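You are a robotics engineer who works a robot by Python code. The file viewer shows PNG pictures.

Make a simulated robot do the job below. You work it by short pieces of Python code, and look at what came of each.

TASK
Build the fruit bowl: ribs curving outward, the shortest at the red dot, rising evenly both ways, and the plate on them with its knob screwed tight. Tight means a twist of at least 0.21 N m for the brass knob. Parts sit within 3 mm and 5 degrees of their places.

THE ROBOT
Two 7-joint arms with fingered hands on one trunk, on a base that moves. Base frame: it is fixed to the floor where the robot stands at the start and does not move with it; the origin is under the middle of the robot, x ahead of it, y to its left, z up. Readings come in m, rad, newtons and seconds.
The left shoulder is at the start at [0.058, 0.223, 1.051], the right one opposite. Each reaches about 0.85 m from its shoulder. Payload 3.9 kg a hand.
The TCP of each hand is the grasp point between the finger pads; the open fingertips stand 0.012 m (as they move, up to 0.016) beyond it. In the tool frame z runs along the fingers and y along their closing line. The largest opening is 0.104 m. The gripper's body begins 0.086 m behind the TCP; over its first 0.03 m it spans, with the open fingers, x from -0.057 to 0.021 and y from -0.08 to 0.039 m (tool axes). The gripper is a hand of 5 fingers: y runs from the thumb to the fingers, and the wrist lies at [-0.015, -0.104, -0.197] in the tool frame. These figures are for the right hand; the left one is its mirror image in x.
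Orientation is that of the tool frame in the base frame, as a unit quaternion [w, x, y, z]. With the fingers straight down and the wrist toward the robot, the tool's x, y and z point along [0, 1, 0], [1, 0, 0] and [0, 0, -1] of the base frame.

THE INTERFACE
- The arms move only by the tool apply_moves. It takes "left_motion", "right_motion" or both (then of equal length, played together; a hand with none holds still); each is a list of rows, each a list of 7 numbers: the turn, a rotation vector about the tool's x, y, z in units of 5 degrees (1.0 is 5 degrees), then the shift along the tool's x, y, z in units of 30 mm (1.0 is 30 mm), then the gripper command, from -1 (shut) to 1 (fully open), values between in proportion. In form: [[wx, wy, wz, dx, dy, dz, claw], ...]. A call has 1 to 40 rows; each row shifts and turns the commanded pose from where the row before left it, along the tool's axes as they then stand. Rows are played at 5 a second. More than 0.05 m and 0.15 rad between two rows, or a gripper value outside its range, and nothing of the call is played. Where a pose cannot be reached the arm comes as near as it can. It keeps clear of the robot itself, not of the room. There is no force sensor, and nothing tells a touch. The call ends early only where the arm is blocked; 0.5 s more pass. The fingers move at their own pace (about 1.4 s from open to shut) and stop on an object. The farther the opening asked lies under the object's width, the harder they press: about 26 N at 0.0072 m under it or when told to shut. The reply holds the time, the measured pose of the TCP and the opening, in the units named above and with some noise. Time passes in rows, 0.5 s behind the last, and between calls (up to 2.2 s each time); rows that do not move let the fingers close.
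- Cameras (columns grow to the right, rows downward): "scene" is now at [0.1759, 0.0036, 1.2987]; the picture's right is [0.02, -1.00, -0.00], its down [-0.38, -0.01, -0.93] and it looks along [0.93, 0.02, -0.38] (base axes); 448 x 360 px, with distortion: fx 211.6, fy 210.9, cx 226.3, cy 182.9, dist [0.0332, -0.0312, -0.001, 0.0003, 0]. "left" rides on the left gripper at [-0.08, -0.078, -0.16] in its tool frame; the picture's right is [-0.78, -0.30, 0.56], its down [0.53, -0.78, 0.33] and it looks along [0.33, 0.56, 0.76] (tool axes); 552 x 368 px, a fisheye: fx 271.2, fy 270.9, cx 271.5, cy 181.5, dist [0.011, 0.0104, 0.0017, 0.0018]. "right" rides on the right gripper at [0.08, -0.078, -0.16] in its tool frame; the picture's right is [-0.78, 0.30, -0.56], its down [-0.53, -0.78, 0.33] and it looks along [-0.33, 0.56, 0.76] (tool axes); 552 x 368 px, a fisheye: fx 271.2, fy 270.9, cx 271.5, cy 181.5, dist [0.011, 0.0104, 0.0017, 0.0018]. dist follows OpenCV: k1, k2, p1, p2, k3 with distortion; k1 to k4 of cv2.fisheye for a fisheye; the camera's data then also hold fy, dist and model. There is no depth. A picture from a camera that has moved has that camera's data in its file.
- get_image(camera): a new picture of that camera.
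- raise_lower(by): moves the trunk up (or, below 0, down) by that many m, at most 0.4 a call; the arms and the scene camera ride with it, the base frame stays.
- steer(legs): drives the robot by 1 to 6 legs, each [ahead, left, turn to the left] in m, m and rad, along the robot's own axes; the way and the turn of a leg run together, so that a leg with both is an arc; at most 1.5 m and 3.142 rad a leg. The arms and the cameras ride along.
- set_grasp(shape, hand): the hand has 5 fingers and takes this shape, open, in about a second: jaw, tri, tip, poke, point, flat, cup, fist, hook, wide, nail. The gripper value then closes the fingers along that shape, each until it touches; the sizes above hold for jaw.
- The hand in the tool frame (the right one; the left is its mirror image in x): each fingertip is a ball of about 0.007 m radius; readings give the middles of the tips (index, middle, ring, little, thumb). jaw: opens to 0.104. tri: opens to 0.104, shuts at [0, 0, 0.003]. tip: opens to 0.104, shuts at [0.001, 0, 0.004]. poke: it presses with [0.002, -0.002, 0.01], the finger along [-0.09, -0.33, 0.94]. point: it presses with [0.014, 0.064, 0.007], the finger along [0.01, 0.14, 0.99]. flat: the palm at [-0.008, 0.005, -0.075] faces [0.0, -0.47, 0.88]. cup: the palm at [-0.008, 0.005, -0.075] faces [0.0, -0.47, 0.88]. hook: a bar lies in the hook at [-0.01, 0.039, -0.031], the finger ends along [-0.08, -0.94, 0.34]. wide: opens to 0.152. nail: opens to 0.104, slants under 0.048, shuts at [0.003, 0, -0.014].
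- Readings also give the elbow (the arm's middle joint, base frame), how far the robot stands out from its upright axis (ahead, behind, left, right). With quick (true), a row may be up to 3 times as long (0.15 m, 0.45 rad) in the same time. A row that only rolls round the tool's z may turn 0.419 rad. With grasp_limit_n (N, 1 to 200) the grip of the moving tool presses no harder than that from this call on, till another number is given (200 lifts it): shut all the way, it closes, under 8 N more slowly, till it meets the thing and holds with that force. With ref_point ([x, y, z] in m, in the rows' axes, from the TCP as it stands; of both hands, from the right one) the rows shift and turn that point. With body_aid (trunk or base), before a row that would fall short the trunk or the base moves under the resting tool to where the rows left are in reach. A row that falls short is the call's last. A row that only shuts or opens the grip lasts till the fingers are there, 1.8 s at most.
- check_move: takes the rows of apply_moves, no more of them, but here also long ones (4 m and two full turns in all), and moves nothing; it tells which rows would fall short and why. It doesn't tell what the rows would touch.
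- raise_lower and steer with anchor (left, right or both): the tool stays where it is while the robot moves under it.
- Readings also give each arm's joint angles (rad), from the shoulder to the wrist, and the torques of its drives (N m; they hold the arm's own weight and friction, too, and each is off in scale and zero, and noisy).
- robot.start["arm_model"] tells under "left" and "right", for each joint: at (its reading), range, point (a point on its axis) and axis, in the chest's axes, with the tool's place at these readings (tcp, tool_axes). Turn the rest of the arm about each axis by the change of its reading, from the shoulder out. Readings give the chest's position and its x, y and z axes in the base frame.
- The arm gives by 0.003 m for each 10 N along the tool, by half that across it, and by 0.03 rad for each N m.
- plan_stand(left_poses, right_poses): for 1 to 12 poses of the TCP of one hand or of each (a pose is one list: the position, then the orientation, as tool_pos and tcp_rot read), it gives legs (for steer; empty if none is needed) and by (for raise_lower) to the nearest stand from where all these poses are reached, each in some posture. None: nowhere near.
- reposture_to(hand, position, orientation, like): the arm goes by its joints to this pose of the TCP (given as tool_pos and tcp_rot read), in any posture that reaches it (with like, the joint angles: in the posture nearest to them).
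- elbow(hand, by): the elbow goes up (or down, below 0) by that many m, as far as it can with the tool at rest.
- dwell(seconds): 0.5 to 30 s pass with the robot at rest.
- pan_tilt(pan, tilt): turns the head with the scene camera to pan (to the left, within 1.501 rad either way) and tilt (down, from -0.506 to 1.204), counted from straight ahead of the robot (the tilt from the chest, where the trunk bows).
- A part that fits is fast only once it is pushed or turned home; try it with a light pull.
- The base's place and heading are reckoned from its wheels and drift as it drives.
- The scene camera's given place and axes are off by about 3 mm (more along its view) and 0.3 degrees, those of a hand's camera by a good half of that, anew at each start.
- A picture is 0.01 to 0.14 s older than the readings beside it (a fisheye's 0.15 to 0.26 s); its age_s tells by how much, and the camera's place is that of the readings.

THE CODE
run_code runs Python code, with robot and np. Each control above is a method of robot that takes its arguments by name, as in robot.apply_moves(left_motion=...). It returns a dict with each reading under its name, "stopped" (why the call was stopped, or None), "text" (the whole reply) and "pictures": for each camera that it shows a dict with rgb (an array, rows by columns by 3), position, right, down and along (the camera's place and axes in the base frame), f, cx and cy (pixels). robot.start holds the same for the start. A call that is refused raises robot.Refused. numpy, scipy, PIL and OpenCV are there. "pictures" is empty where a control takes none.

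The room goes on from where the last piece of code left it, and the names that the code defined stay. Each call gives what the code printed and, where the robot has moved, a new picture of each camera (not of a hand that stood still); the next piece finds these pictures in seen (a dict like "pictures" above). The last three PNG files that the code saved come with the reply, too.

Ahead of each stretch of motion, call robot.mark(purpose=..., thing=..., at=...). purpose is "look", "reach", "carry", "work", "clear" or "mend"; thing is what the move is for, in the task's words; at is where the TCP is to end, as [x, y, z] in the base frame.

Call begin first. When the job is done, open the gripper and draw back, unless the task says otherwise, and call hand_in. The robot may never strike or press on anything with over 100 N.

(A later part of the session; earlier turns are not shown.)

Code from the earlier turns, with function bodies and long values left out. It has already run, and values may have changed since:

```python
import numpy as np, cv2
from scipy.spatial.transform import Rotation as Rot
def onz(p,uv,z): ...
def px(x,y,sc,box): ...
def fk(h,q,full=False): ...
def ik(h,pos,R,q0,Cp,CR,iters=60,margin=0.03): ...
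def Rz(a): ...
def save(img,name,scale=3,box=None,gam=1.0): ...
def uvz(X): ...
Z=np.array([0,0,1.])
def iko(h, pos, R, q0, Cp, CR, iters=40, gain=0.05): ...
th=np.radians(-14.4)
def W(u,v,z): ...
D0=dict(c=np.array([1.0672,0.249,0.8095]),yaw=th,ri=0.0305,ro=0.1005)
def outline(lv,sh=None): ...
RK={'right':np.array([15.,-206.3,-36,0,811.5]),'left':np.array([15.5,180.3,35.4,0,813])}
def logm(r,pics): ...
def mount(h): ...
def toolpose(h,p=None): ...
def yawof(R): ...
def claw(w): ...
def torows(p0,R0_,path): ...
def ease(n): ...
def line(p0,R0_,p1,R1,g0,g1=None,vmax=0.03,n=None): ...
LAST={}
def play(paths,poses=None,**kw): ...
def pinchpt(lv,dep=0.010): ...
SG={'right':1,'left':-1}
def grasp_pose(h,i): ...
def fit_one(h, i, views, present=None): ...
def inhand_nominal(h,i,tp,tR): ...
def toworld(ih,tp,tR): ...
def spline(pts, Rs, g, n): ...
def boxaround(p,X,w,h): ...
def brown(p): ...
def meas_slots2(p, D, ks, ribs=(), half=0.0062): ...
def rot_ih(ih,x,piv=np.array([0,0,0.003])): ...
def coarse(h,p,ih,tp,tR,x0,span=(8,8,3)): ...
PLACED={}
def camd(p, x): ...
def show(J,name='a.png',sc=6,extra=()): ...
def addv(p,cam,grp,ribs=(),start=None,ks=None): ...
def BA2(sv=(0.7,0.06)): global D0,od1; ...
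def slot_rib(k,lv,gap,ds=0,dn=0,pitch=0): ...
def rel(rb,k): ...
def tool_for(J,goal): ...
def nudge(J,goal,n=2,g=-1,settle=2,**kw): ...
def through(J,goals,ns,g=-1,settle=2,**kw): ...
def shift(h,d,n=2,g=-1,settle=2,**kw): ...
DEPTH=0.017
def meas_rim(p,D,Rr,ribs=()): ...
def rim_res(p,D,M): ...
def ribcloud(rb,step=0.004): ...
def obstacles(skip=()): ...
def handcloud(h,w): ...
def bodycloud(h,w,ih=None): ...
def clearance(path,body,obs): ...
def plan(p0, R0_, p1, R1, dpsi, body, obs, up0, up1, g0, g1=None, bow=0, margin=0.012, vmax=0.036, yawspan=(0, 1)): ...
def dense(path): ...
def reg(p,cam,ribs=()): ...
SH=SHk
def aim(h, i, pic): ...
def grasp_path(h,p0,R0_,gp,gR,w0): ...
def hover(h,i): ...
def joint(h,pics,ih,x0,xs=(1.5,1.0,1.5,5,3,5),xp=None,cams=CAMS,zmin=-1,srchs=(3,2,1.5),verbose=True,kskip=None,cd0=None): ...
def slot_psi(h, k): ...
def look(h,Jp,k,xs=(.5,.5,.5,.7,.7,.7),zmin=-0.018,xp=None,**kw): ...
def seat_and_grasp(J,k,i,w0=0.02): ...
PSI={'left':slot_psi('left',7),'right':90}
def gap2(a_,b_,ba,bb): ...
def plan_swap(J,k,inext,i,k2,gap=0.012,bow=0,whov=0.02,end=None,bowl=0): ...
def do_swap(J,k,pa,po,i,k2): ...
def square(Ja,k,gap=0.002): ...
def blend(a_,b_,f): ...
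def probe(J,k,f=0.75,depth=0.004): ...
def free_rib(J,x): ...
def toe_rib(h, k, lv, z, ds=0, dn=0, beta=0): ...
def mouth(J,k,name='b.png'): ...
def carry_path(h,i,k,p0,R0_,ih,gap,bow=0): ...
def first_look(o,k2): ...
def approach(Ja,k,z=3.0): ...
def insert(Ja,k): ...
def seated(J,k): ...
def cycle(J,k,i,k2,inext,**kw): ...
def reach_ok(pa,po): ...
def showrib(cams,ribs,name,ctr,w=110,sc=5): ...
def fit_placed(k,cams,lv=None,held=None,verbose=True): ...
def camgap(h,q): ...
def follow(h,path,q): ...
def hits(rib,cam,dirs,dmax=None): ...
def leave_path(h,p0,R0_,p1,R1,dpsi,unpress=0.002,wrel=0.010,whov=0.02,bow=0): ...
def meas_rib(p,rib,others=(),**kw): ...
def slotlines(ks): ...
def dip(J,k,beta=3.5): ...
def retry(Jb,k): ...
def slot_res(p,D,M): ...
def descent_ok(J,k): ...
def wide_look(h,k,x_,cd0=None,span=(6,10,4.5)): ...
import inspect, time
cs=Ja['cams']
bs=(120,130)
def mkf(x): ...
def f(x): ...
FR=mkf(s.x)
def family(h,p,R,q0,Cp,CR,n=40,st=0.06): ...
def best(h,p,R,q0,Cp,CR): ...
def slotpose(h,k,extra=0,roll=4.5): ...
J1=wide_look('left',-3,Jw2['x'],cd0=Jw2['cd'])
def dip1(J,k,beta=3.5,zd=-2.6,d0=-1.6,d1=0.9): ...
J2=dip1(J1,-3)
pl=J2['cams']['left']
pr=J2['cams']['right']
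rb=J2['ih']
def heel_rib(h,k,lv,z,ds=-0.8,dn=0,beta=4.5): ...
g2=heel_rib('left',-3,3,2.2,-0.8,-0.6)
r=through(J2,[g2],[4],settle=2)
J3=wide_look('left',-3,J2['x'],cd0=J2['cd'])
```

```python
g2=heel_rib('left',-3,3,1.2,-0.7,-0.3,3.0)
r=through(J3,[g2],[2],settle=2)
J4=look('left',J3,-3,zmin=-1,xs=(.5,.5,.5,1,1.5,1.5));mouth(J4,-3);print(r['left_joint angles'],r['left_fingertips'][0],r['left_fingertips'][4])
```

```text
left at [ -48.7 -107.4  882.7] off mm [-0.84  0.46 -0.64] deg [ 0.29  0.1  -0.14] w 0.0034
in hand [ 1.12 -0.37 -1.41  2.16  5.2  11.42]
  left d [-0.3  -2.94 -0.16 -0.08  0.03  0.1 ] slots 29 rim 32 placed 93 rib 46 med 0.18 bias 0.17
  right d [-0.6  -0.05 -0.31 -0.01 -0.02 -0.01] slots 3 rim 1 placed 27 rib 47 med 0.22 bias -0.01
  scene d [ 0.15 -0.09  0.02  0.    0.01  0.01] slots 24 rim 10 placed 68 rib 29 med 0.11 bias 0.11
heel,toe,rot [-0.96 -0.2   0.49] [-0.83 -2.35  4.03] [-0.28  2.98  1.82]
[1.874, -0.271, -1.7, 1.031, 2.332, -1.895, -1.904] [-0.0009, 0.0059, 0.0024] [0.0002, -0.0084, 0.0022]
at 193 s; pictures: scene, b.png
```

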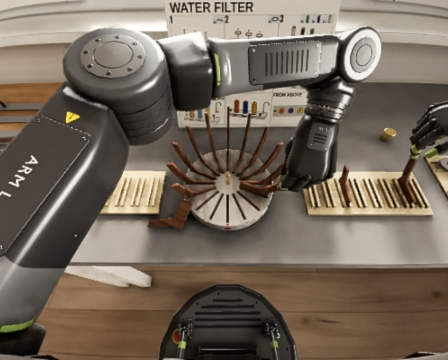

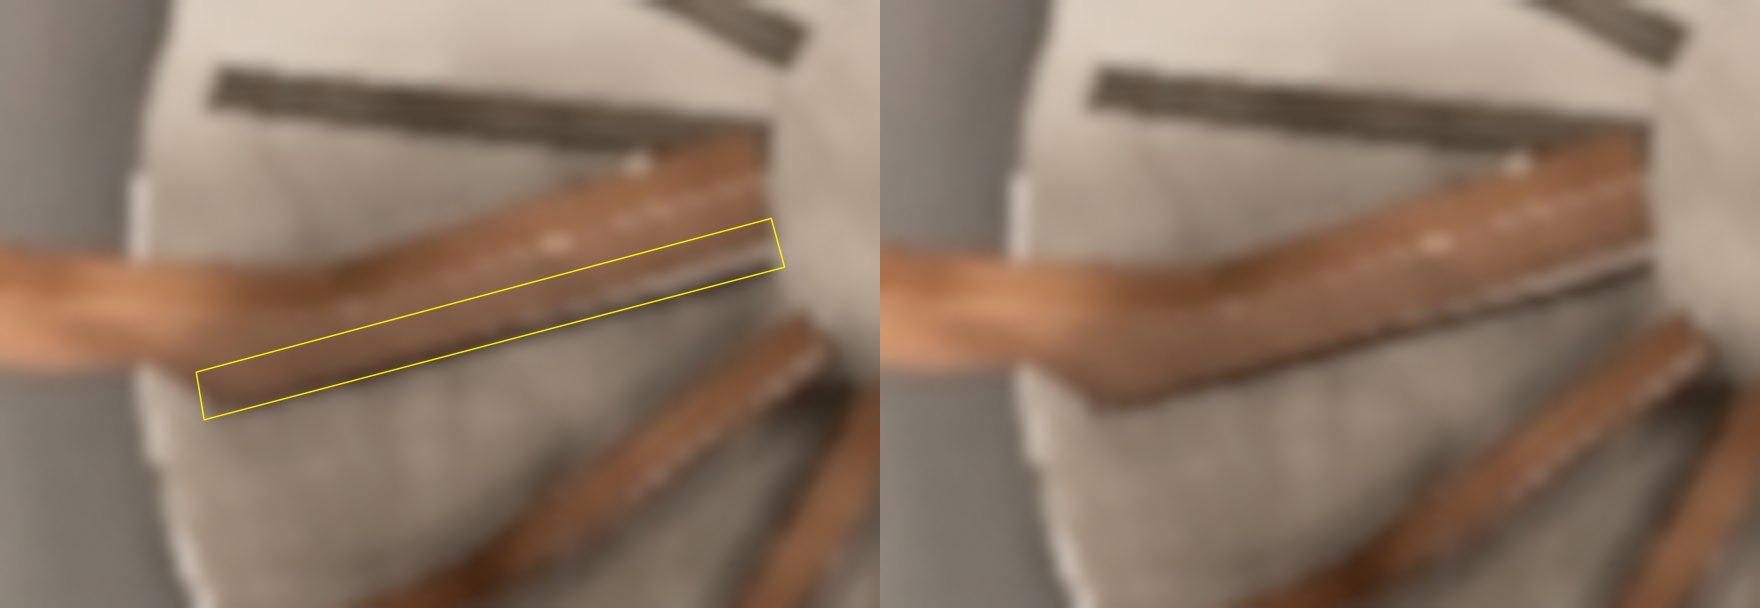

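```python
robot.mark(purpose="work",thing="rib of level 3 into its slot",at=tool_for(J4,slot_rib(-3,3,-DEPTH))[0].tolist())
r=through(J4,[heel_rib('left',-3,3,-2.6,-0.6,0.1,3.0)],[3],settle=2)
J5=look('left',J4,-3,zmin=-0.02,xs=(.8,.7,1,1.5,1.5,2));mouth(J5,-3);print(r['left_joint angles'],r['left_fingertips'][0],r['left_fingertips'][4],r['left_joint torques'])
```

```text
left at [ -49.6 -109.   882.4] off mm [-0.01 -1.56  2.78] deg [0.19 0.38 0.14] w 0.0034
in hand [ 1.24 -0.12 -1.01  2.21  5.16 11.59]
  left d [-0.63 -1.84 -1.12 -0.12  0.01  0.03] slots 29 rim 30 placed 89 rib 37 med 0.14 bias 0.17
  right d [-0.55  0.15 -0.27 -0.02 -0.   -0.04] slots 5 rim 0 placed 28 rib 32 med 0.13 bias 0.13
  scene d [ 0.02 -0.03 -0.06  0.02  0.01  0.  ] slots 26 rim 11 placed 70 rib 12 med 0.12 bias 0.01
heel,toe,rot [-0.02 -1.09 -1.14] [ 0.08 -0.94  2.48] [-0.35  3.05 -0.12]
[1.869, -0.283, -1.7, 1.025, 2.32, -1.908, -1.929] [-0.0009, 0.0059, 0.0024] [0.0002, -0.0084, 0.0022] [14.22, 0.26, 5.61, -0.59, 0.6, -0.56, -0.13]
at 194 s; pictures: scene, b.png
```

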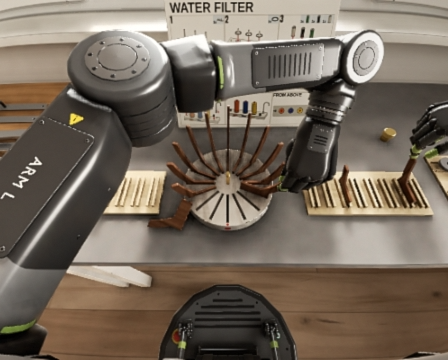

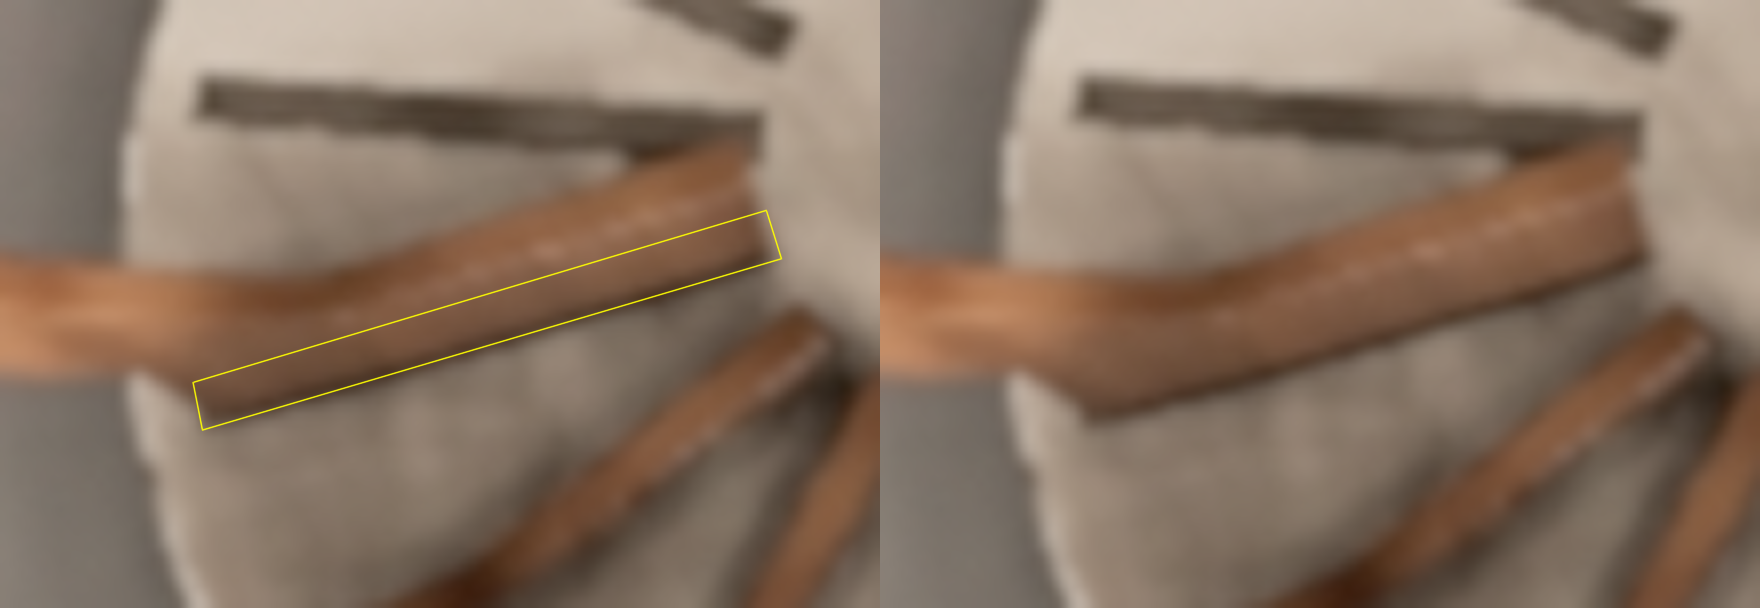

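```python
r=through(J5,[heel_rib('left',-3,3,-0.9,-0.4,-0.3,3.0),heel_rib('left',-3,3,-2.8,-0.4,-0.7,3.0)],[1,2],settle=2)
J6=look('left',J5,-3,zmin=-0.02,xs=(.8,.7,1,1.5,1.5,2));mouth(J6,-3);print(r['left_joint angles'],r['left_fingertips'][0],r['left_fingertips'][4],r['left_joint torques'])
```

```text
left at [ -48.7 -108.5  881.1] off mm [-0.54  0.65  0.31] deg [-0.26 -0.17 -0.16] w 0.0033
in hand [ 1.   -0.21 -1.69  2.72  4.65  6.61]
  left d [-0.08 -1.87 -1.27 -0.1  -0.    0.07] slots 31 rim 32 placed 94 rib 39 med 0.18 bias 0.22
  right d [-0.48  0.2  -0.23 -0.01 -0.01 -0.06] slots 4 rim 1 placed 26 rib 27 med 0.12 bias 0.08
  scene d [-0.11 -0.04  0.06  0.02  0.02 -0.  ] slots 22 rim 11 placed 66 rib 19 med 0.16 bias -0.04
heel,toe,rot [-1.75  0.38 -1.81] [-1.38 -5.35  2.29] [1.05 3.51 4.81]
[1.869, -0.276, -1.698, 1.033, 2.313, -1.899, -1.932] [-0.0009, 0.0059, 0.0024] [-0.0012, -0.0089, 0.0027] [14.36, 0.13, 5.65, -0.81, 0.53, -0.58, -0.13]
at 195 s; pictures: scene, b.png
```

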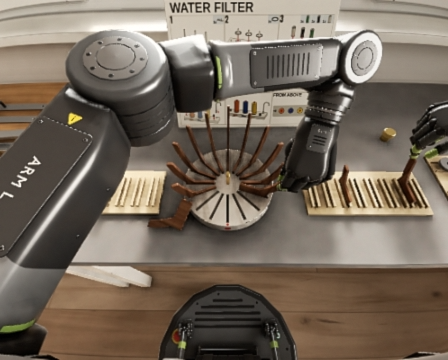

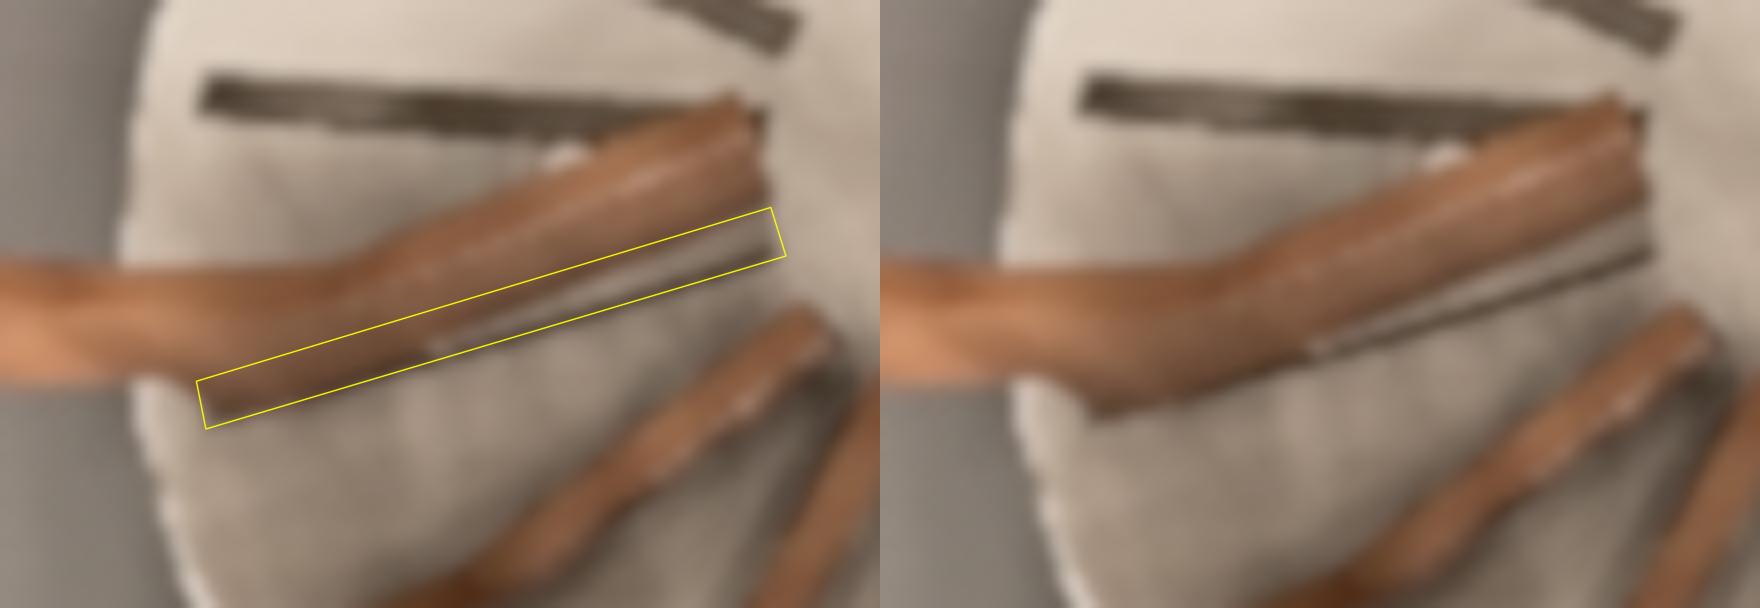

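```python
g=heel_rib('left',-3,3,-2.2,-0.7,-0.1,3.5);g2=heel_rib('left',-3,3,-3.3,-0.5,-0.1,3.3)
r=through(J6,[g,g2],[3,2],settle=2)
J7=look('left',J6,-3,zmin=-0.02,xs=(.8,.7,1,1.5,1.5,3),srchs=(4,3,2,1.5));mouth(J7,-3);print(r['left_joint angles'],r['left_fingertips'][0],r['left_fingertips'][4],r['left_joint torques'])
```

```text
left at [ -49.2 -109.3  878.1] off mm [ 0.33 -0.13 -1.6 ] deg [-0.03 -0.06  0.36] w 0.0033
in hand [ 0.46 -0.25 -1.62  3.92  3.43  1.4 ]
  left d [ 0.26 -1.78  0.24  0.    0.07  0.01] slots 29 rim 30 placed 93 rib 39 med 0.16 bias 0.17
  right d [-0.44  0.02 -0.2  -0.01 -0.   -0.02] slots 5 rim 0 placed 27 rib 28 med 0.13 bias 0.11
  scene d [ 0.14 -0.06 -0.04  0.    0.02  0.01] slots 22 rim 11 placed 70 rib 16 med 0.10 bias -0.05
heel,toe,rot [-3.04  0.65 -2.9 ] [-2.51 -5.78  2.63] [1.42 4.74 5.38]
[1.857, -0.309, -1.698, 0.993, 2.292, -1.953, -2.004] [-0.0009, 0.0059, 0.0024] [-0.0012, -0.0089, 0.0027] [14.06, 0.9, 5.34, -0.52, 0.51, -0.56, -0.13]
at 197 s; pictures: scene, left, b.png
```

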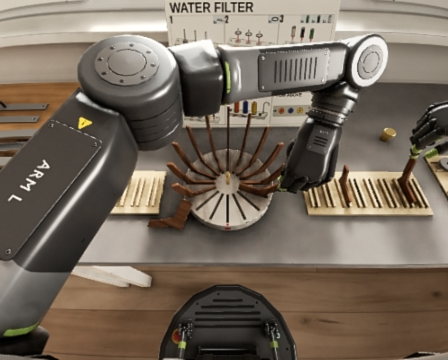

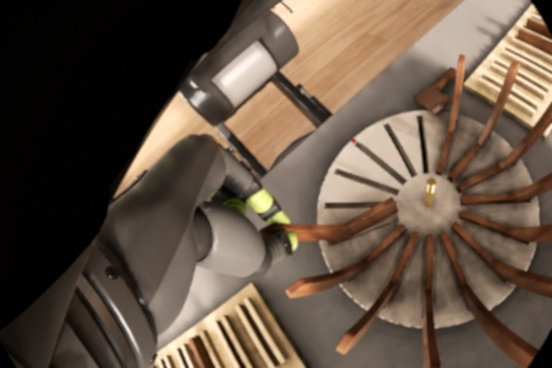

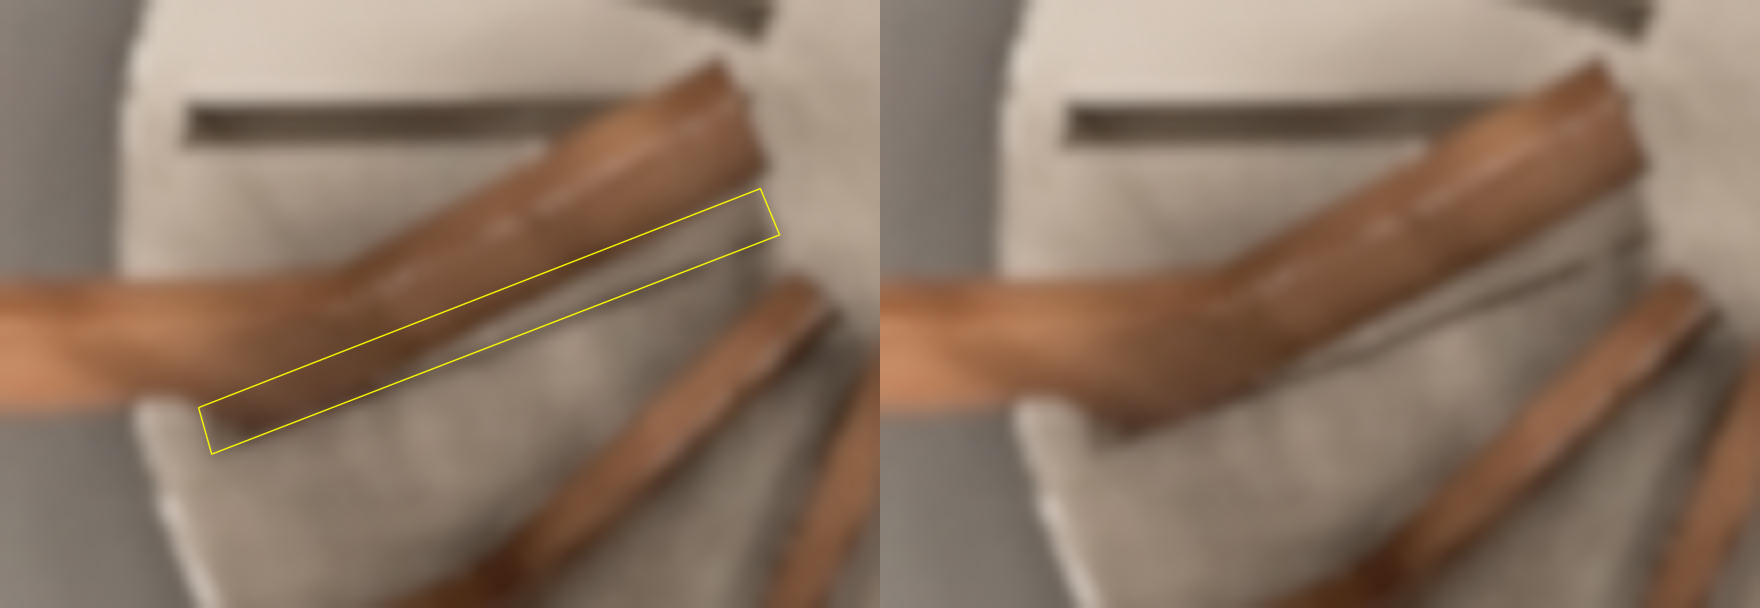

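```python
def yawed(g,deg):   # turn a goal about the vertical through its heel
    hb=g['p']+g['R']@[0,0,-SH[1]*1e-3];Q=Rz(deg);return dict(g,p=hb+Q@(g['p']-hb),R=Q@g['R'])
g=yawed(heel_rib('left',-3,3,-2.6,-2.0,-0.2,10),3.0)
p1,R1=tool_for(J7,g);r=LAST['r'];Cp=np.array(r['chest position']);CR=np.array(r['chest axes']).T
print(best('left',p1,R1,r['left_joint angles'],Cp,CR),ik('left',p1,R1,r['left_joint angles'],Cp,CR))
ck=robot.check_move(left_motion=torows(J7['tp'],J7['tR'],line(J7['tp'],J7['tR'],p1,R1,-1,n=3)))['text'].split('\n')[0];print(ck,clearance([(p1,R1,-1)],handcloud('left',0),obstacles()))
if 'every row' in ck:
    r=through(J7,[g],[4],settle=2)
    J8=look('left',J7,-3,zmin=-0.02,xs=(.8,.7,1,1.5,2,3),srchs=(4,3,2,1.5));mouth(J8,-3);show(J8,sc=4);print(r['left_joint angles'],r['left_fingertips'][0],r['left_fingertips'][4],r['left_joint torques'])
```

```text
(np.float64(-0.010650169719046365), 2, array([ 1.8813, -0.4121, -1.7953,  0.8746,  2.334 , -2.0174, -2.0502]), array([-0.0734,  0.0692,  1.0914])) (array([ 1.8944, -0.3714, -1.7941,  0.949 ,  2.346 , -1.9771, -2.0291]), False)
every row is in reach [0.0154]
left at [ -51.1 -113.5  876.5] off mm [-0.04  3.12  0.45] deg [-0.65 -0.17  0.42] w 0.003
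in hand [-0.04 -0.58 -1.33  3.7   5.14  1.16]
  left d [ 0.3  -2.89 -0.19 -0.09  0.04  0.07] slots 29 rim 25 placed 99 rib 39 med 0.12 bias 0.14
  right d [ 0.14  0.1  -0.03  0.01 -0.02 -0.01] slots 1 rim 0 placed 28 rib 27 med 0.11 bias 0.23
  scene d [ 0.3  -0.04  0.04  0.    0.    0.01] slots 26 rim 11 placed 68 rib 16 med 0.14 bias 0.16
heel,toe,rot [-1.7  -0.11 -3.78] [-0.94 -4.63  5.29] [0.05 7.68 3.82]
[1.878, -0.4, -1.778, 0.894, 2.327, -2.007, -2.035] [-0.0009, 0.0061, 0.0039] [-0.0012, -0.0089, 0.0027] [14.03, 0.87, 5.21, -0.87, 0.48, -0.77, -0.13]
at 198 s; pictures: scene, left, b.png, a.png
```

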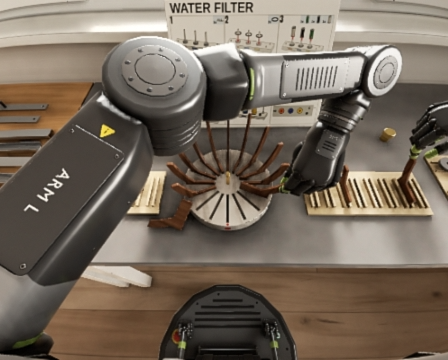

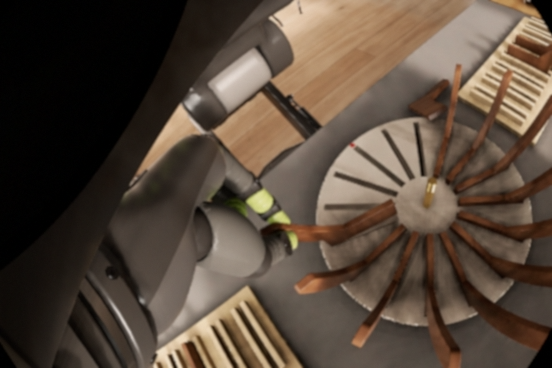

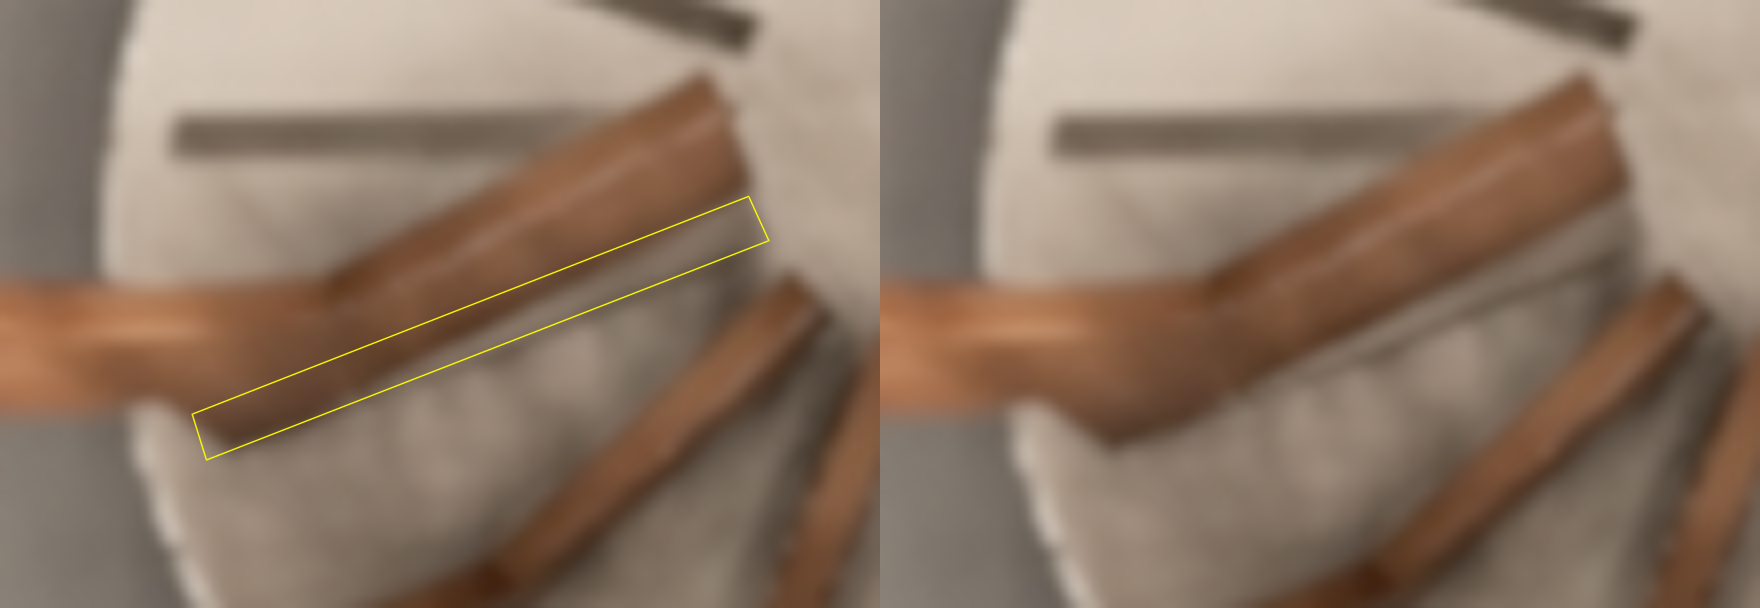

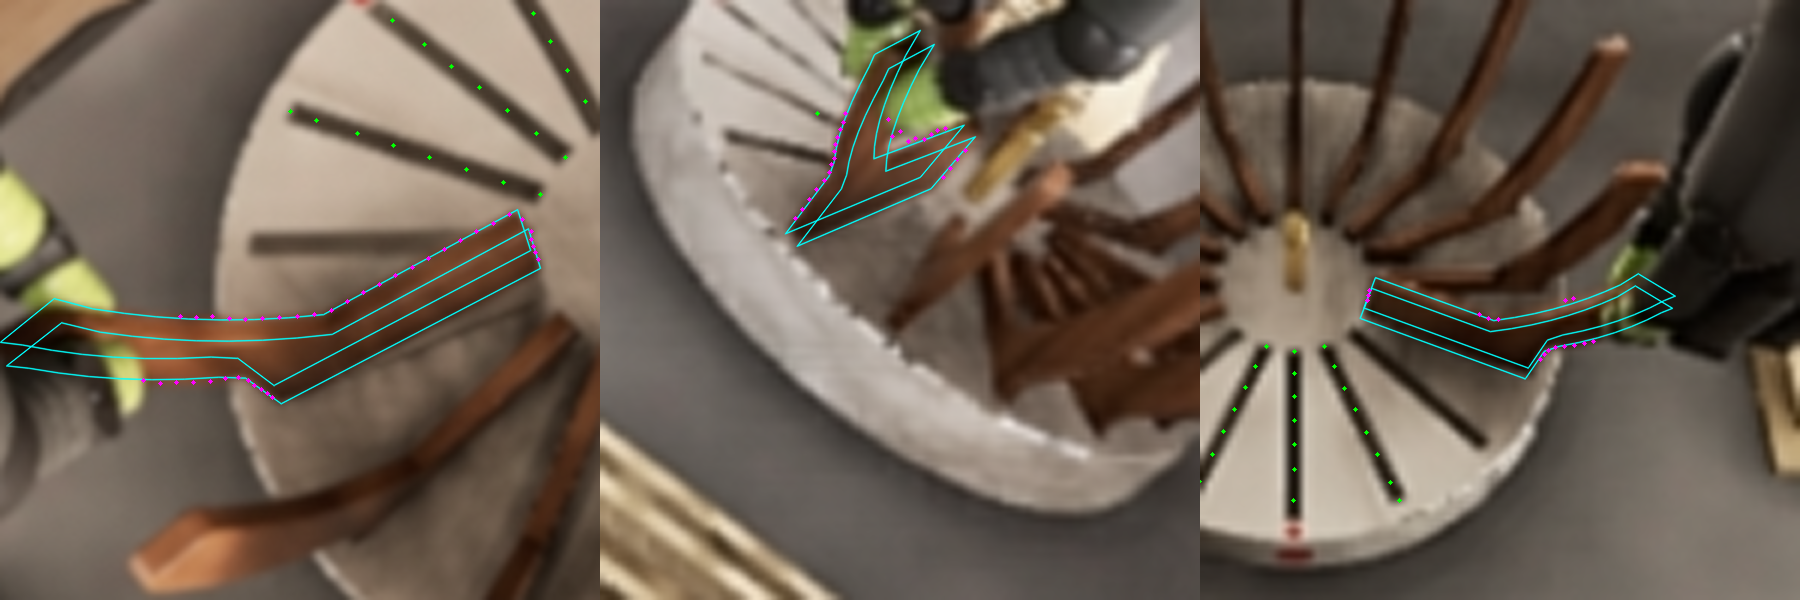

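```python
g1=yawed(heel_rib('left',-3,3,-6.5,-1.5,0,7),3.0);g2=yawed(heel_rib('left',-3,3,-9,-0.8,0,4),1.0)
r=through(J8,[g1,g2],[2,3],settle=2)
J9=look('left',J8,-3,zmin=-0.014,xs=(.8,.7,1,1.5,3,4),srchs=(4,3,2,1.5));mouth(J9,-3);show(J9,sc=4);print(r['left_joint angles'],r['left_fingertips'][0],r['left_fingertips'][4],r['left_joint torques'])
```

```text
left at [ -49.6 -112.6  872.3] off mm [ 0.9  -2.89 -0.54] deg [-0.    0.24 -0.03] w 0.003
in hand [ 0.36 -0.43 -1.08  3.75  4.66  1.56]
  left d [-0.79 -0.68 -0.53 -0.09 -0.    0.16] slots 32 rim 24 placed 93 rib 35 med 0.14 bias 0.16
  right d [-0.42  0.12 -0.16 -0.02 -0.01 -0.03] slots 2 rim 1 placed 26 rib 21 med 0.11 bias 0.20
  scene d [ 0.22  0.05  0.03 -0.01  0.02  0.02] slots 26 rim 10 placed 73 rib 9 med 0.16 bias 0.01
heel,toe,rot [ -0.2   -0.02 -10.07] [ 0.01 -0.77 -4.87] [-0.21  4.39  0.64]
[1.866, -0.365, -1.756, 0.934, 2.309, -1.993, -2.096] [-0.0009, 0.0061, 0.0039] [-0.0012, -0.0089, 0.0027] [14.37, 1.07, 5.31, -0.63, 0.59, -0.64, -0.1]
at 200 s; pictures: scene, left, b.png, a.png
```

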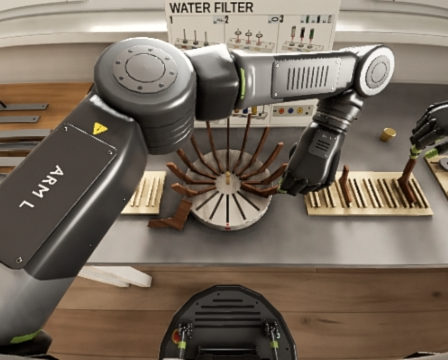

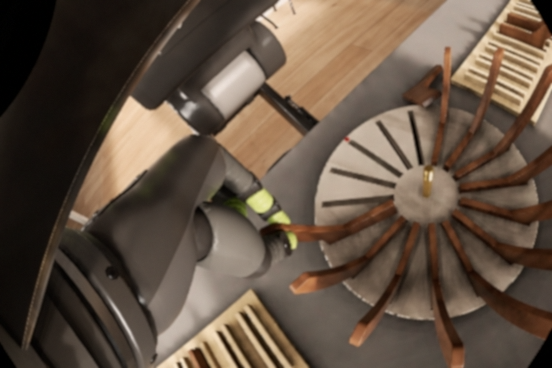

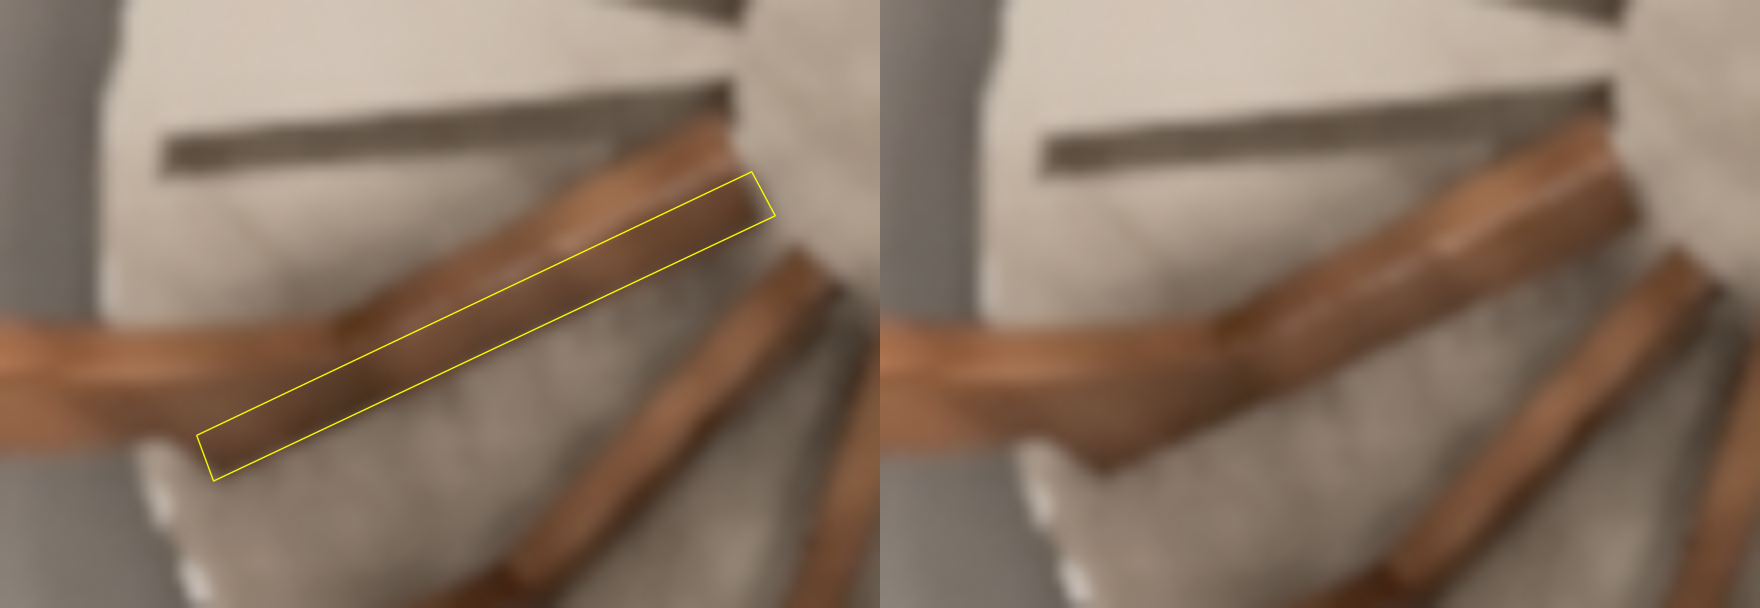

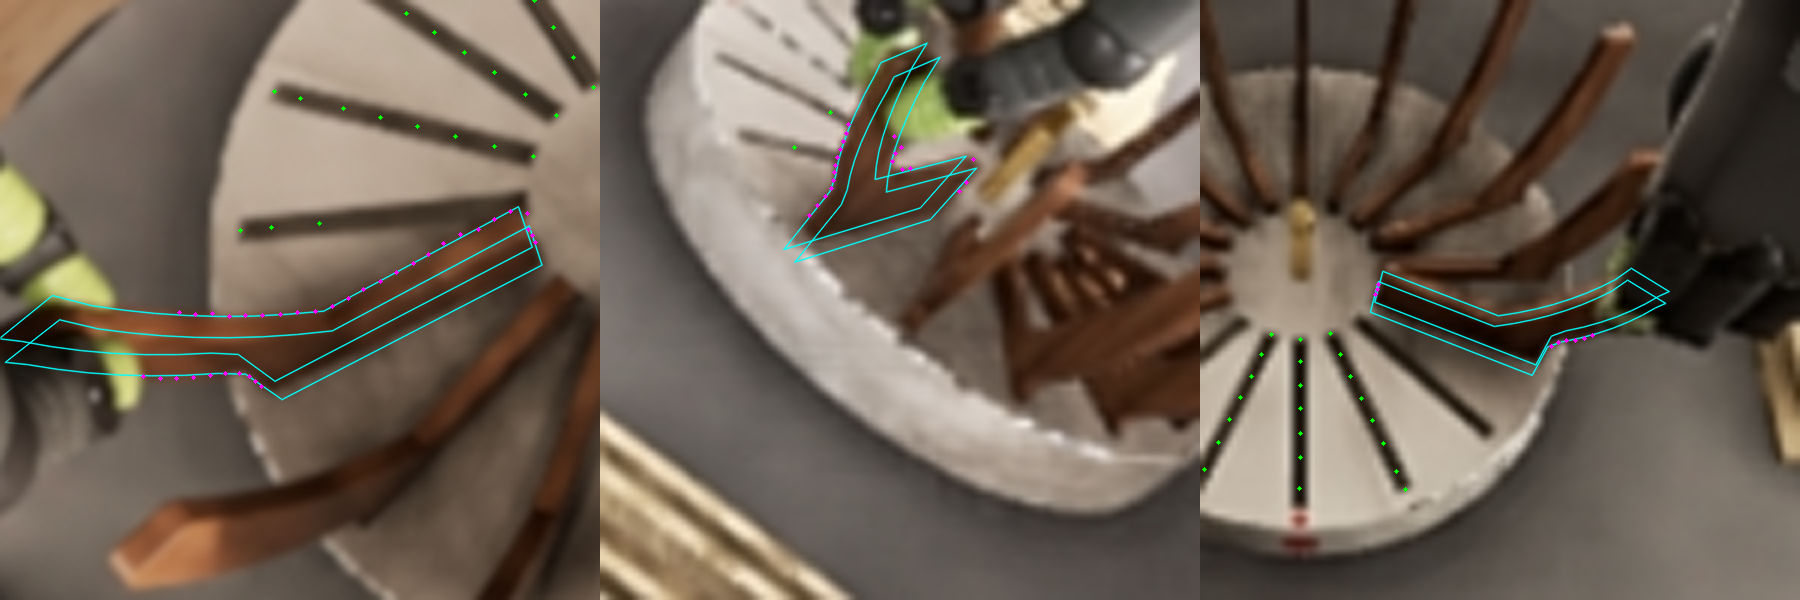

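```python
r=LAST['r'];Cp=np.array(r['chest position']);CR=np.array(r['chest axes']).T
print('chest',uvz(Cp),'shoulders',[np.round(uvz(Cp+CR@fk(h,np.zeros(7),True)[2][1]),3) for h in('left','right')],RK)
ps=dict(J9['cams']['scene'])
for nm,uv in(('rack near right',px(305,668,8,bs)),('far right',px(370,325,8,bs))):print(nm,uvz(onz(cs['scene'],uv,0.789)))
def disccloud():
    a=np.radians(np.arange(0,360,2));c_=[D0['c']+np.c_[r_*np.cos(a),r_*np.sin(a),np.full(len(a),z_)] for r_,z_ in[(0.105,-z) for z in np.arange(0.0025,0.03,0.004)]+[(r_,-0.0025) for r_ in np.arange(0.02,0.105,0.005)]]
    return np.concatenate(c_)
def rackcloud(h):
    s=SG[h];return np.array([W(u,-s*v,z) for u in np.arange(-0.068,0.05,0.005) for v in np.arange(0.16,0.45,0.005) for z in(0.7865,)]+[W(u,-s*v,0.80) for u in np.arange(-0.055,0.03,0.005) for v in np.arange(0.172,0.43,0.005)])
def footgrasp(h,tau,x=-0.030):
    b=np.array([-np.sin(np.radians(tau)),np.cos(np.radians(tau)),0]);y=np.array([0,0,1.0*SG[h]]);z=-b;R=np.c_[np.cross(y,z),y,z]
    return np.array([x,0,-SH[1]*5e-4])-R@[0,0,0.003],R
def place(rb,g):return rb['p']+rb['R']@g[0],rb['R']@g[1]
PLACED[-3]=slot_rib(-3,3,-DEPTH);obs=obstacles();PLACED.pop(-3)
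for h in('left','right'):
    for tau in(0,10,20,30,40):
        p,R=place(FR,footgrasp(h,tau));pa_=[(p,R,0)];hc=handcloud(h,0.034)
        q,e,m,j,el=iko(h,p,R,[2,1,-1.8,2,2.3,-1.4,-1.2],Cp,CR,iters=80)
        print(h,tau,'ribs %.1f disc %.1f rack %.1f table %.1f'%(clearance(pa_,hc,obs)[0]*1e3,clearance(pa_,hc,disccloud())[0]*1e3,clearance(pa_,hc,rackcloud('left'))[0]*1e3,(((p+hc[:,:3]@R.T)[:,2]-hc[:,3]).min()-0.779)*1e3),'wrist',np.round(uvz(p+R@[-0.015*SG[h],-0.104,-0.197]),3),'q',np.round(q,2),round(m,2),j,round(e,4),np.round(uvz(el),2),round(camgap(h,q),3))
```

```text
chest [-0.4006 -0.0061  1.059 ] shoulders [array([-0.365,  0.216,  1.054]), array([-0.361, -0.23 ,  1.052])] {'right': array([  15.65, -204.45,  -36.12,   -0.17,  811.2 ]), 'left': array([ 17.  , 182.4 ,  36.06,  -0.17, 811.5 ])}
rack near right [-0.0742  0.1591  0.789 ]
far right [0.0465 0.159  0.789 ]
left 0 ribs 26.7 disc 5.7 rack 24.8 table 7.7 wrist [-0.148  0.205  0.99 ] q [ 1.65  1.1  -1.79  2.54  1.07 -0.76 -0.65] -0.03 4 0.0 [-0.2   0.5   1.04] 0.105
left 10 ribs 17.1 disc 5.7 rack 24.8 table 7.7 wrist [-0.119  0.191  1.004] q [ 1.74  1.01 -1.79  2.45  1.33 -0.84 -0.66] 0.06 4 0.0 [-0.18  0.48  1.05] 0.105
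left 20 ribs 7.6 disc 5.7 rack 24.8 table 7.7 wrist [-0.089  0.176  1.013] q [ 1.79  0.93 -1.79  2.35  1.55 -0.92 -0.69] 0.17 4 0.0 [-0.15  0.47  1.06] 0.103
left 30 ribs 0.2 disc 4.3 rack 24.8 table 7.7 wrist [-0.057  0.162  1.016] q [ 1.81  0.85 -1.79  2.23  1.75 -1.   -0.71] 0.29 4 0.0 [-0.14  0.45  1.07] 0.102
left 40 ribs -2.2 disc 1.8 rack 24.8 table 7.7 wrist [-0.024  0.15   1.013] q [ 1.8   0.77 -1.79  2.1   1.91 -1.1  -0.73] 0.41 4 0.0 [-0.12  0.43  1.07] 0.099
right 0 ribs 17.0 disc 3.4 rack 28.8 table 5.9 wrist [-0.226  0.017  0.951] q [ 1.5   0.05 -1.83  2.29  0.22 -1.63  0.95] 0.23 4 0.0 [-0.04 -0.22  0.97] 0.105
right 10 ribs 8.1 disc 3.4 rack 28.8 table 5.9 wrist [-0.198  0.002  0.965] q [ 1.54  0.15 -1.78  2.29  0.35 -1.42  0.99] 0.22 4 0.0 [-0.04 -0.26  0.99] 0.105
right 20 ribs -1.3 disc 2.7 rack 28.8 table 5.9 wrist [-0.167 -0.013  0.974] q [ 1.57  0.25 -1.75  2.28  0.48 -1.21  1.01] 0.24 4 0.0 [-0.04 -0.29  1.  ] 0.105
right 30 ribs -7.4 disc 0.2 rack 28.8 table 5.9 wrist [-0.135 -0.026  0.977] q [ 1.6   0.33 -1.74  2.23  0.62 -0.98  0.99] 0.28 4 0.0 [-0.05 -0.31  1.01] 0.105
right 40 ribs -9.9 disc -2.9 rack 28.8 table 5.9 wrist [-0.103 -0.039  0.973] q [ 1.65  0.39 -1.77  2.17  0.79 -0.74  0.95] 0.34 4 0.0 [-0.05 -0.33  1.02] 0.105
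at 200 s; pictures: none, as the robot has not moved
```

```python
def stdgrasp(h,lv=2,tilt=0):   # tool pose in the rib's frame; tilt>0 leans the hand outward along the blade
    z=np.array([-np.sin(np.radians(tilt)),0,-np.cos(np.radians(tilt))]);y=np.array([0,SG[h]*1.0,0]);R=np.c_[np.cross(y,z),y,z]
    return pinchpt(lv)-R@[0,-0.001,0.003],R
def ribpose(u,v,z,phi,rho,pit):
    R=Rz(np.degrees(th)+phi)@Rot.from_euler('x',rho,degrees=True).as_matrix()@Rot.from_euler('y',pit,degrees=True).as_matrix()
    return dict(lv=2,p=W(u,v,z),R=R)
print(np.round(Rot.from_matrix(Rz(-np.degrees(th))@FR['R']).as_euler('ZXY',degrees=True)))
qR=[1.54,0.15,-1.78,2.29,0.35,-1.42,0.99];qL=[2.0,0.3,-2.0,2.1,1.3,-1.5,2.6]
t0=time.time();res=[]
for u in(-0.03,0.05):
  for v in(0.0,0.12,0.22):
    for z in(0.97,1.05):
      for phi in(90,110,135):
        for rho in(20,40,60):
          for pit in(0,25):
            rb=ribpose(u,v,z,phi,rho,pit)
            a=iko('right',*place(rb,footgrasp('right',8)),qR,Cp,CR,iters=25);b=iko('left',*place(rb,stdgrasp('left')),qL,Cp,CR,iters=25)
            if a[1]<0.002 and b[1]<0.002:res.append((min(a[2],b[2]),u,v,z,phi,rho,pit,a,b))
res.sort(key=lambda x:-x[0]);print(time.time()-t0)
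for x in res[:22]:print(np.round(x[:7],2),'R',np.round(x[7][0],2),round(x[7][2],2),'L',np.round(x[8][0],2),round(x[8][2],2))
```

```text
[83. 55. 71.]
19.70631241798401
[  0.63   0.05   0.12   0.97 135.    60.    25.  ] R [ 1.9   0.5  -1.61  1.86  1.39 -0.48  0.27] 0.66 L [ 2.06  1.01 -1.67  1.75  2.13 -1.37  1.85] 0.63
[  0.6    0.05   0.     1.05 135.    60.    25.  ] R [ 1.96  0.82 -1.43  1.9   1.9  -0.69 -0.19] 0.62 L [ 2.13  0.69 -1.53  1.66  2.16 -1.41  2.14] 0.6
[  0.56   0.05   0.22   0.97 135.    40.    25.  ] R [ 1.62  0.29 -1.49  1.82  0.4  -0.42  0.85] 0.69 L [ 2.25  1.19 -1.76  1.86  1.88 -1.45  1.74] 0.56
[  0.54   0.05   0.     0.97 135.    60.    25.  ] R [ 1.96  0.85 -1.69  1.97  1.87 -0.45 -0.25] 0.54 L [ 2.    0.74 -1.59  1.77  2.05 -1.26  2.13] 0.74
[  0.53   0.05   0.22   0.97 110.    20.    25.  ] R [ 1.45  0.15 -1.61  1.98 -0.49 -1.12  1.26] 0.53 L [ 2.3   1.19 -1.78  1.94  1.75 -1.32  1.31] 0.58
[  0.52   0.05   0.22   0.97 110.    40.    25.  ] R [ 1.58  0.13 -1.48  1.98  0.08 -1.15  1.14] 0.53 L [ 2.2   1.06 -1.77  1.62  2.02 -1.49  1.19] 0.52
[  0.51   0.05   0.12   0.97 135.    40.    25.  ] R [ 1.68  0.6  -1.55  2.    0.47 -0.29  0.84] 0.51 L [ 2.2   0.98 -1.7   1.94  1.85 -1.37  2.02] 0.57
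[  0.5    0.05   0.22   0.97 135.    60.    25.  ] R [ 1.82  0.2  -1.52  1.65  1.21 -0.58  0.41] 0.61 L [ 2.12  1.16 -1.75  1.62  2.17 -1.5   1.6 ] 0.5
[  0.49   0.05   0.22   1.05 110.    20.    25.  ] R [ 1.62  0.14 -1.49  2.02 -0.25 -1.15  1.18] 0.49 L [ 2.39  1.11 -1.68  1.79  1.85 -1.49  1.28] 0.51
[  0.48  -0.03   0.22   0.97 135.    60.    25.  ] R [ 1.75  0.21 -1.43  1.92  0.93 -0.79  0.7 ] 0.59 L [ 2.19  1.37 -1.73  1.92  2.16 -1.52  1.71] 0.48
[  0.48   0.05   0.12   1.05 135.    40.    25.  ] R [ 1.88  0.6  -1.52  1.98  0.85 -0.32  0.65] 0.54 L [ 2.33  0.91 -1.64  1.8   1.98 -1.53  1.99] 0.48
[  0.48   0.05   0.12   1.05 135.    60.    25.  ] R [ 1.94  0.48 -1.41  1.78  1.57 -0.68  0.16] 0.73 L [ 2.19  0.94 -1.61  1.63  2.22 -1.53  1.89] 0.48
[  0.45  -0.03   0.12   1.05 135.    60.    25.  ] R [ 1.91  0.51 -1.31  2.06  1.33 -0.8   0.5 ] 0.45 L [ 2.24  1.11 -1.57  1.93  2.26 -1.52  2.04] 0.49
[  0.44   0.05   0.12   1.05 135.    20.    25.  ] R [ 1.46  0.6  -1.28  2.04 -0.05 -0.24  1.07] 0.47 L [ 2.44  0.86 -1.66  1.98  1.74 -1.56  2.12] 0.44
[  0.43   0.05   0.     0.97 135.    20.    25.  ] R [ 1.01  0.9  -0.97  2.08 -0.36  0.14  1.21] 0.43 L [ 2.28  0.53 -1.69  2.02  1.58 -1.45  2.48] 0.49
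[  0.43   0.05   0.12   0.97 110.    60.    25.  ] R [ 1.72  0.42 -1.38  2.08  0.7  -1.09  0.99] 0.43 L [ 2.03  0.79 -1.69  1.42  2.24 -1.58  1.33] 0.43
[  0.43   0.05   0.     0.97 135.    40.    25.  ] R [ 1.9   0.95 -1.82  2.09  0.62  0.03  0.74] 0.43 L [ 2.15  0.66 -1.64  1.9   1.8  -1.33  2.31] 0.61
[  0.42   0.05   0.22   0.97 110.    20.     0.  ] R [ 1.26  0.04 -1.59  1.9  -0.75 -1.36  1.56] 0.44 L [ 2.36  0.88 -1.85  1.78  1.72 -1.59  1.2 ] 0.42
[  0.41   0.05   0.22   1.05 135.    20.    25.  ] R [ 1.48  0.29 -1.31  1.86 -0.1  -0.36  1.04] 0.65 L [ 2.46  1.11 -1.69  1.96  1.72 -1.6   1.84] 0.41
[  0.4    0.05   0.     1.05 135.    40.    25.  ] R [ 2.4   0.87 -2.16  2.06  1.09  0.15  0.57] 0.4 L [ 2.28  0.62 -1.58  1.76  1.95 -1.46  2.24] 0.55
[  0.4    0.05   0.22   0.97 135.    20.    25.  ] R [ 1.27  0.29 -1.32  1.83 -0.41 -0.28  1.15] 0.69 L [ 2.35  1.19 -1.78  2.11  1.58 -1.45  1.91] 0.4
[  0.39   0.05   0.     1.05 135.    20.    25.  ] R [ 1.39  0.97 -1.18  2.12  0.02  0.04  1.09] 0.39 L [ 2.41  0.51 -1.62  1.87  1.75 -1.54  2.35] 0.47
at 200 s; pictures: none, as the robot has not moved
```

```python
def leave_path(h,p0,R0_,p1,R1,dpsi,unpress=0.002,wrel=0.016,whov=0.02,bow=0,nrel=1):
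    q=p0+unpress*Z
    pa=[(q,R0_,claw(wrel))]*nrel
    return pa+plan(q,R0_,p1,R1,dpsi,bodycloud(h,whov),obstacles(),0.04,0.003,claw(wrel),claw(whov),bow=bow,margin=0.019)
def carry_path(h,i,k,p0,R0_,ih,gap,bow=0):
    goal=heel_rib(h,k,ih['lv'],gap*1e3,-1.0,0,BETA);R1=goal['R']@ih['R'].T;p1=goal['p']-R1@ih['p']
    body=bodycloud(h,0,ih);obs=obstacles([(h,i)])
    pa=plan(p0,R0_,p1,R1,slot_psi(h,k)-SG[h]*90,body,obs,0.03,0.004,-1.0,bow=bow,margin=0.014)
    print('carry rows',len(pa),'top',round(max(p[0][2] for p in pa),3),'clear mm',np.round(clearance(dense([(p0,R0_,-1)]+pa),body,obs).min()*1e3,1))
    return pa
BETA=6
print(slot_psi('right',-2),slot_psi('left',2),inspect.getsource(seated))
PSI['left']=yawof(toolpose('left')[1])-360;print(PSI)
Js=seat_and_grasp(J9,-3,6);print(seated(Js,-3));show(Js,sc=4);print(LAST['r']['left_width'],LAST['r']['left_joint angles'])
```

```text
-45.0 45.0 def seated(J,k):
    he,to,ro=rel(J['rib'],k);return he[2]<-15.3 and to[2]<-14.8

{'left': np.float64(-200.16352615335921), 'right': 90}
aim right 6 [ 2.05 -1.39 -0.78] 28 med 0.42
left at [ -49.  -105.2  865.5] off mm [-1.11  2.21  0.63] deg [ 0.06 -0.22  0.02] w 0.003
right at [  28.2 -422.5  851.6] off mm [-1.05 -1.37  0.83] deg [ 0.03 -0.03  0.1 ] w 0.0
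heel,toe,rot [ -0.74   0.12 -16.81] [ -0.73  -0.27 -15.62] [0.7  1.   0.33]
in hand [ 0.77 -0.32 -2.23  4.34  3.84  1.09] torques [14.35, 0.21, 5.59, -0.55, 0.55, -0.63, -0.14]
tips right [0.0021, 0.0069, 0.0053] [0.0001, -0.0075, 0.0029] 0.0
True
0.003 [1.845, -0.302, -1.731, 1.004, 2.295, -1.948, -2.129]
at 203 s; pictures: scene, right, left, a.png
```

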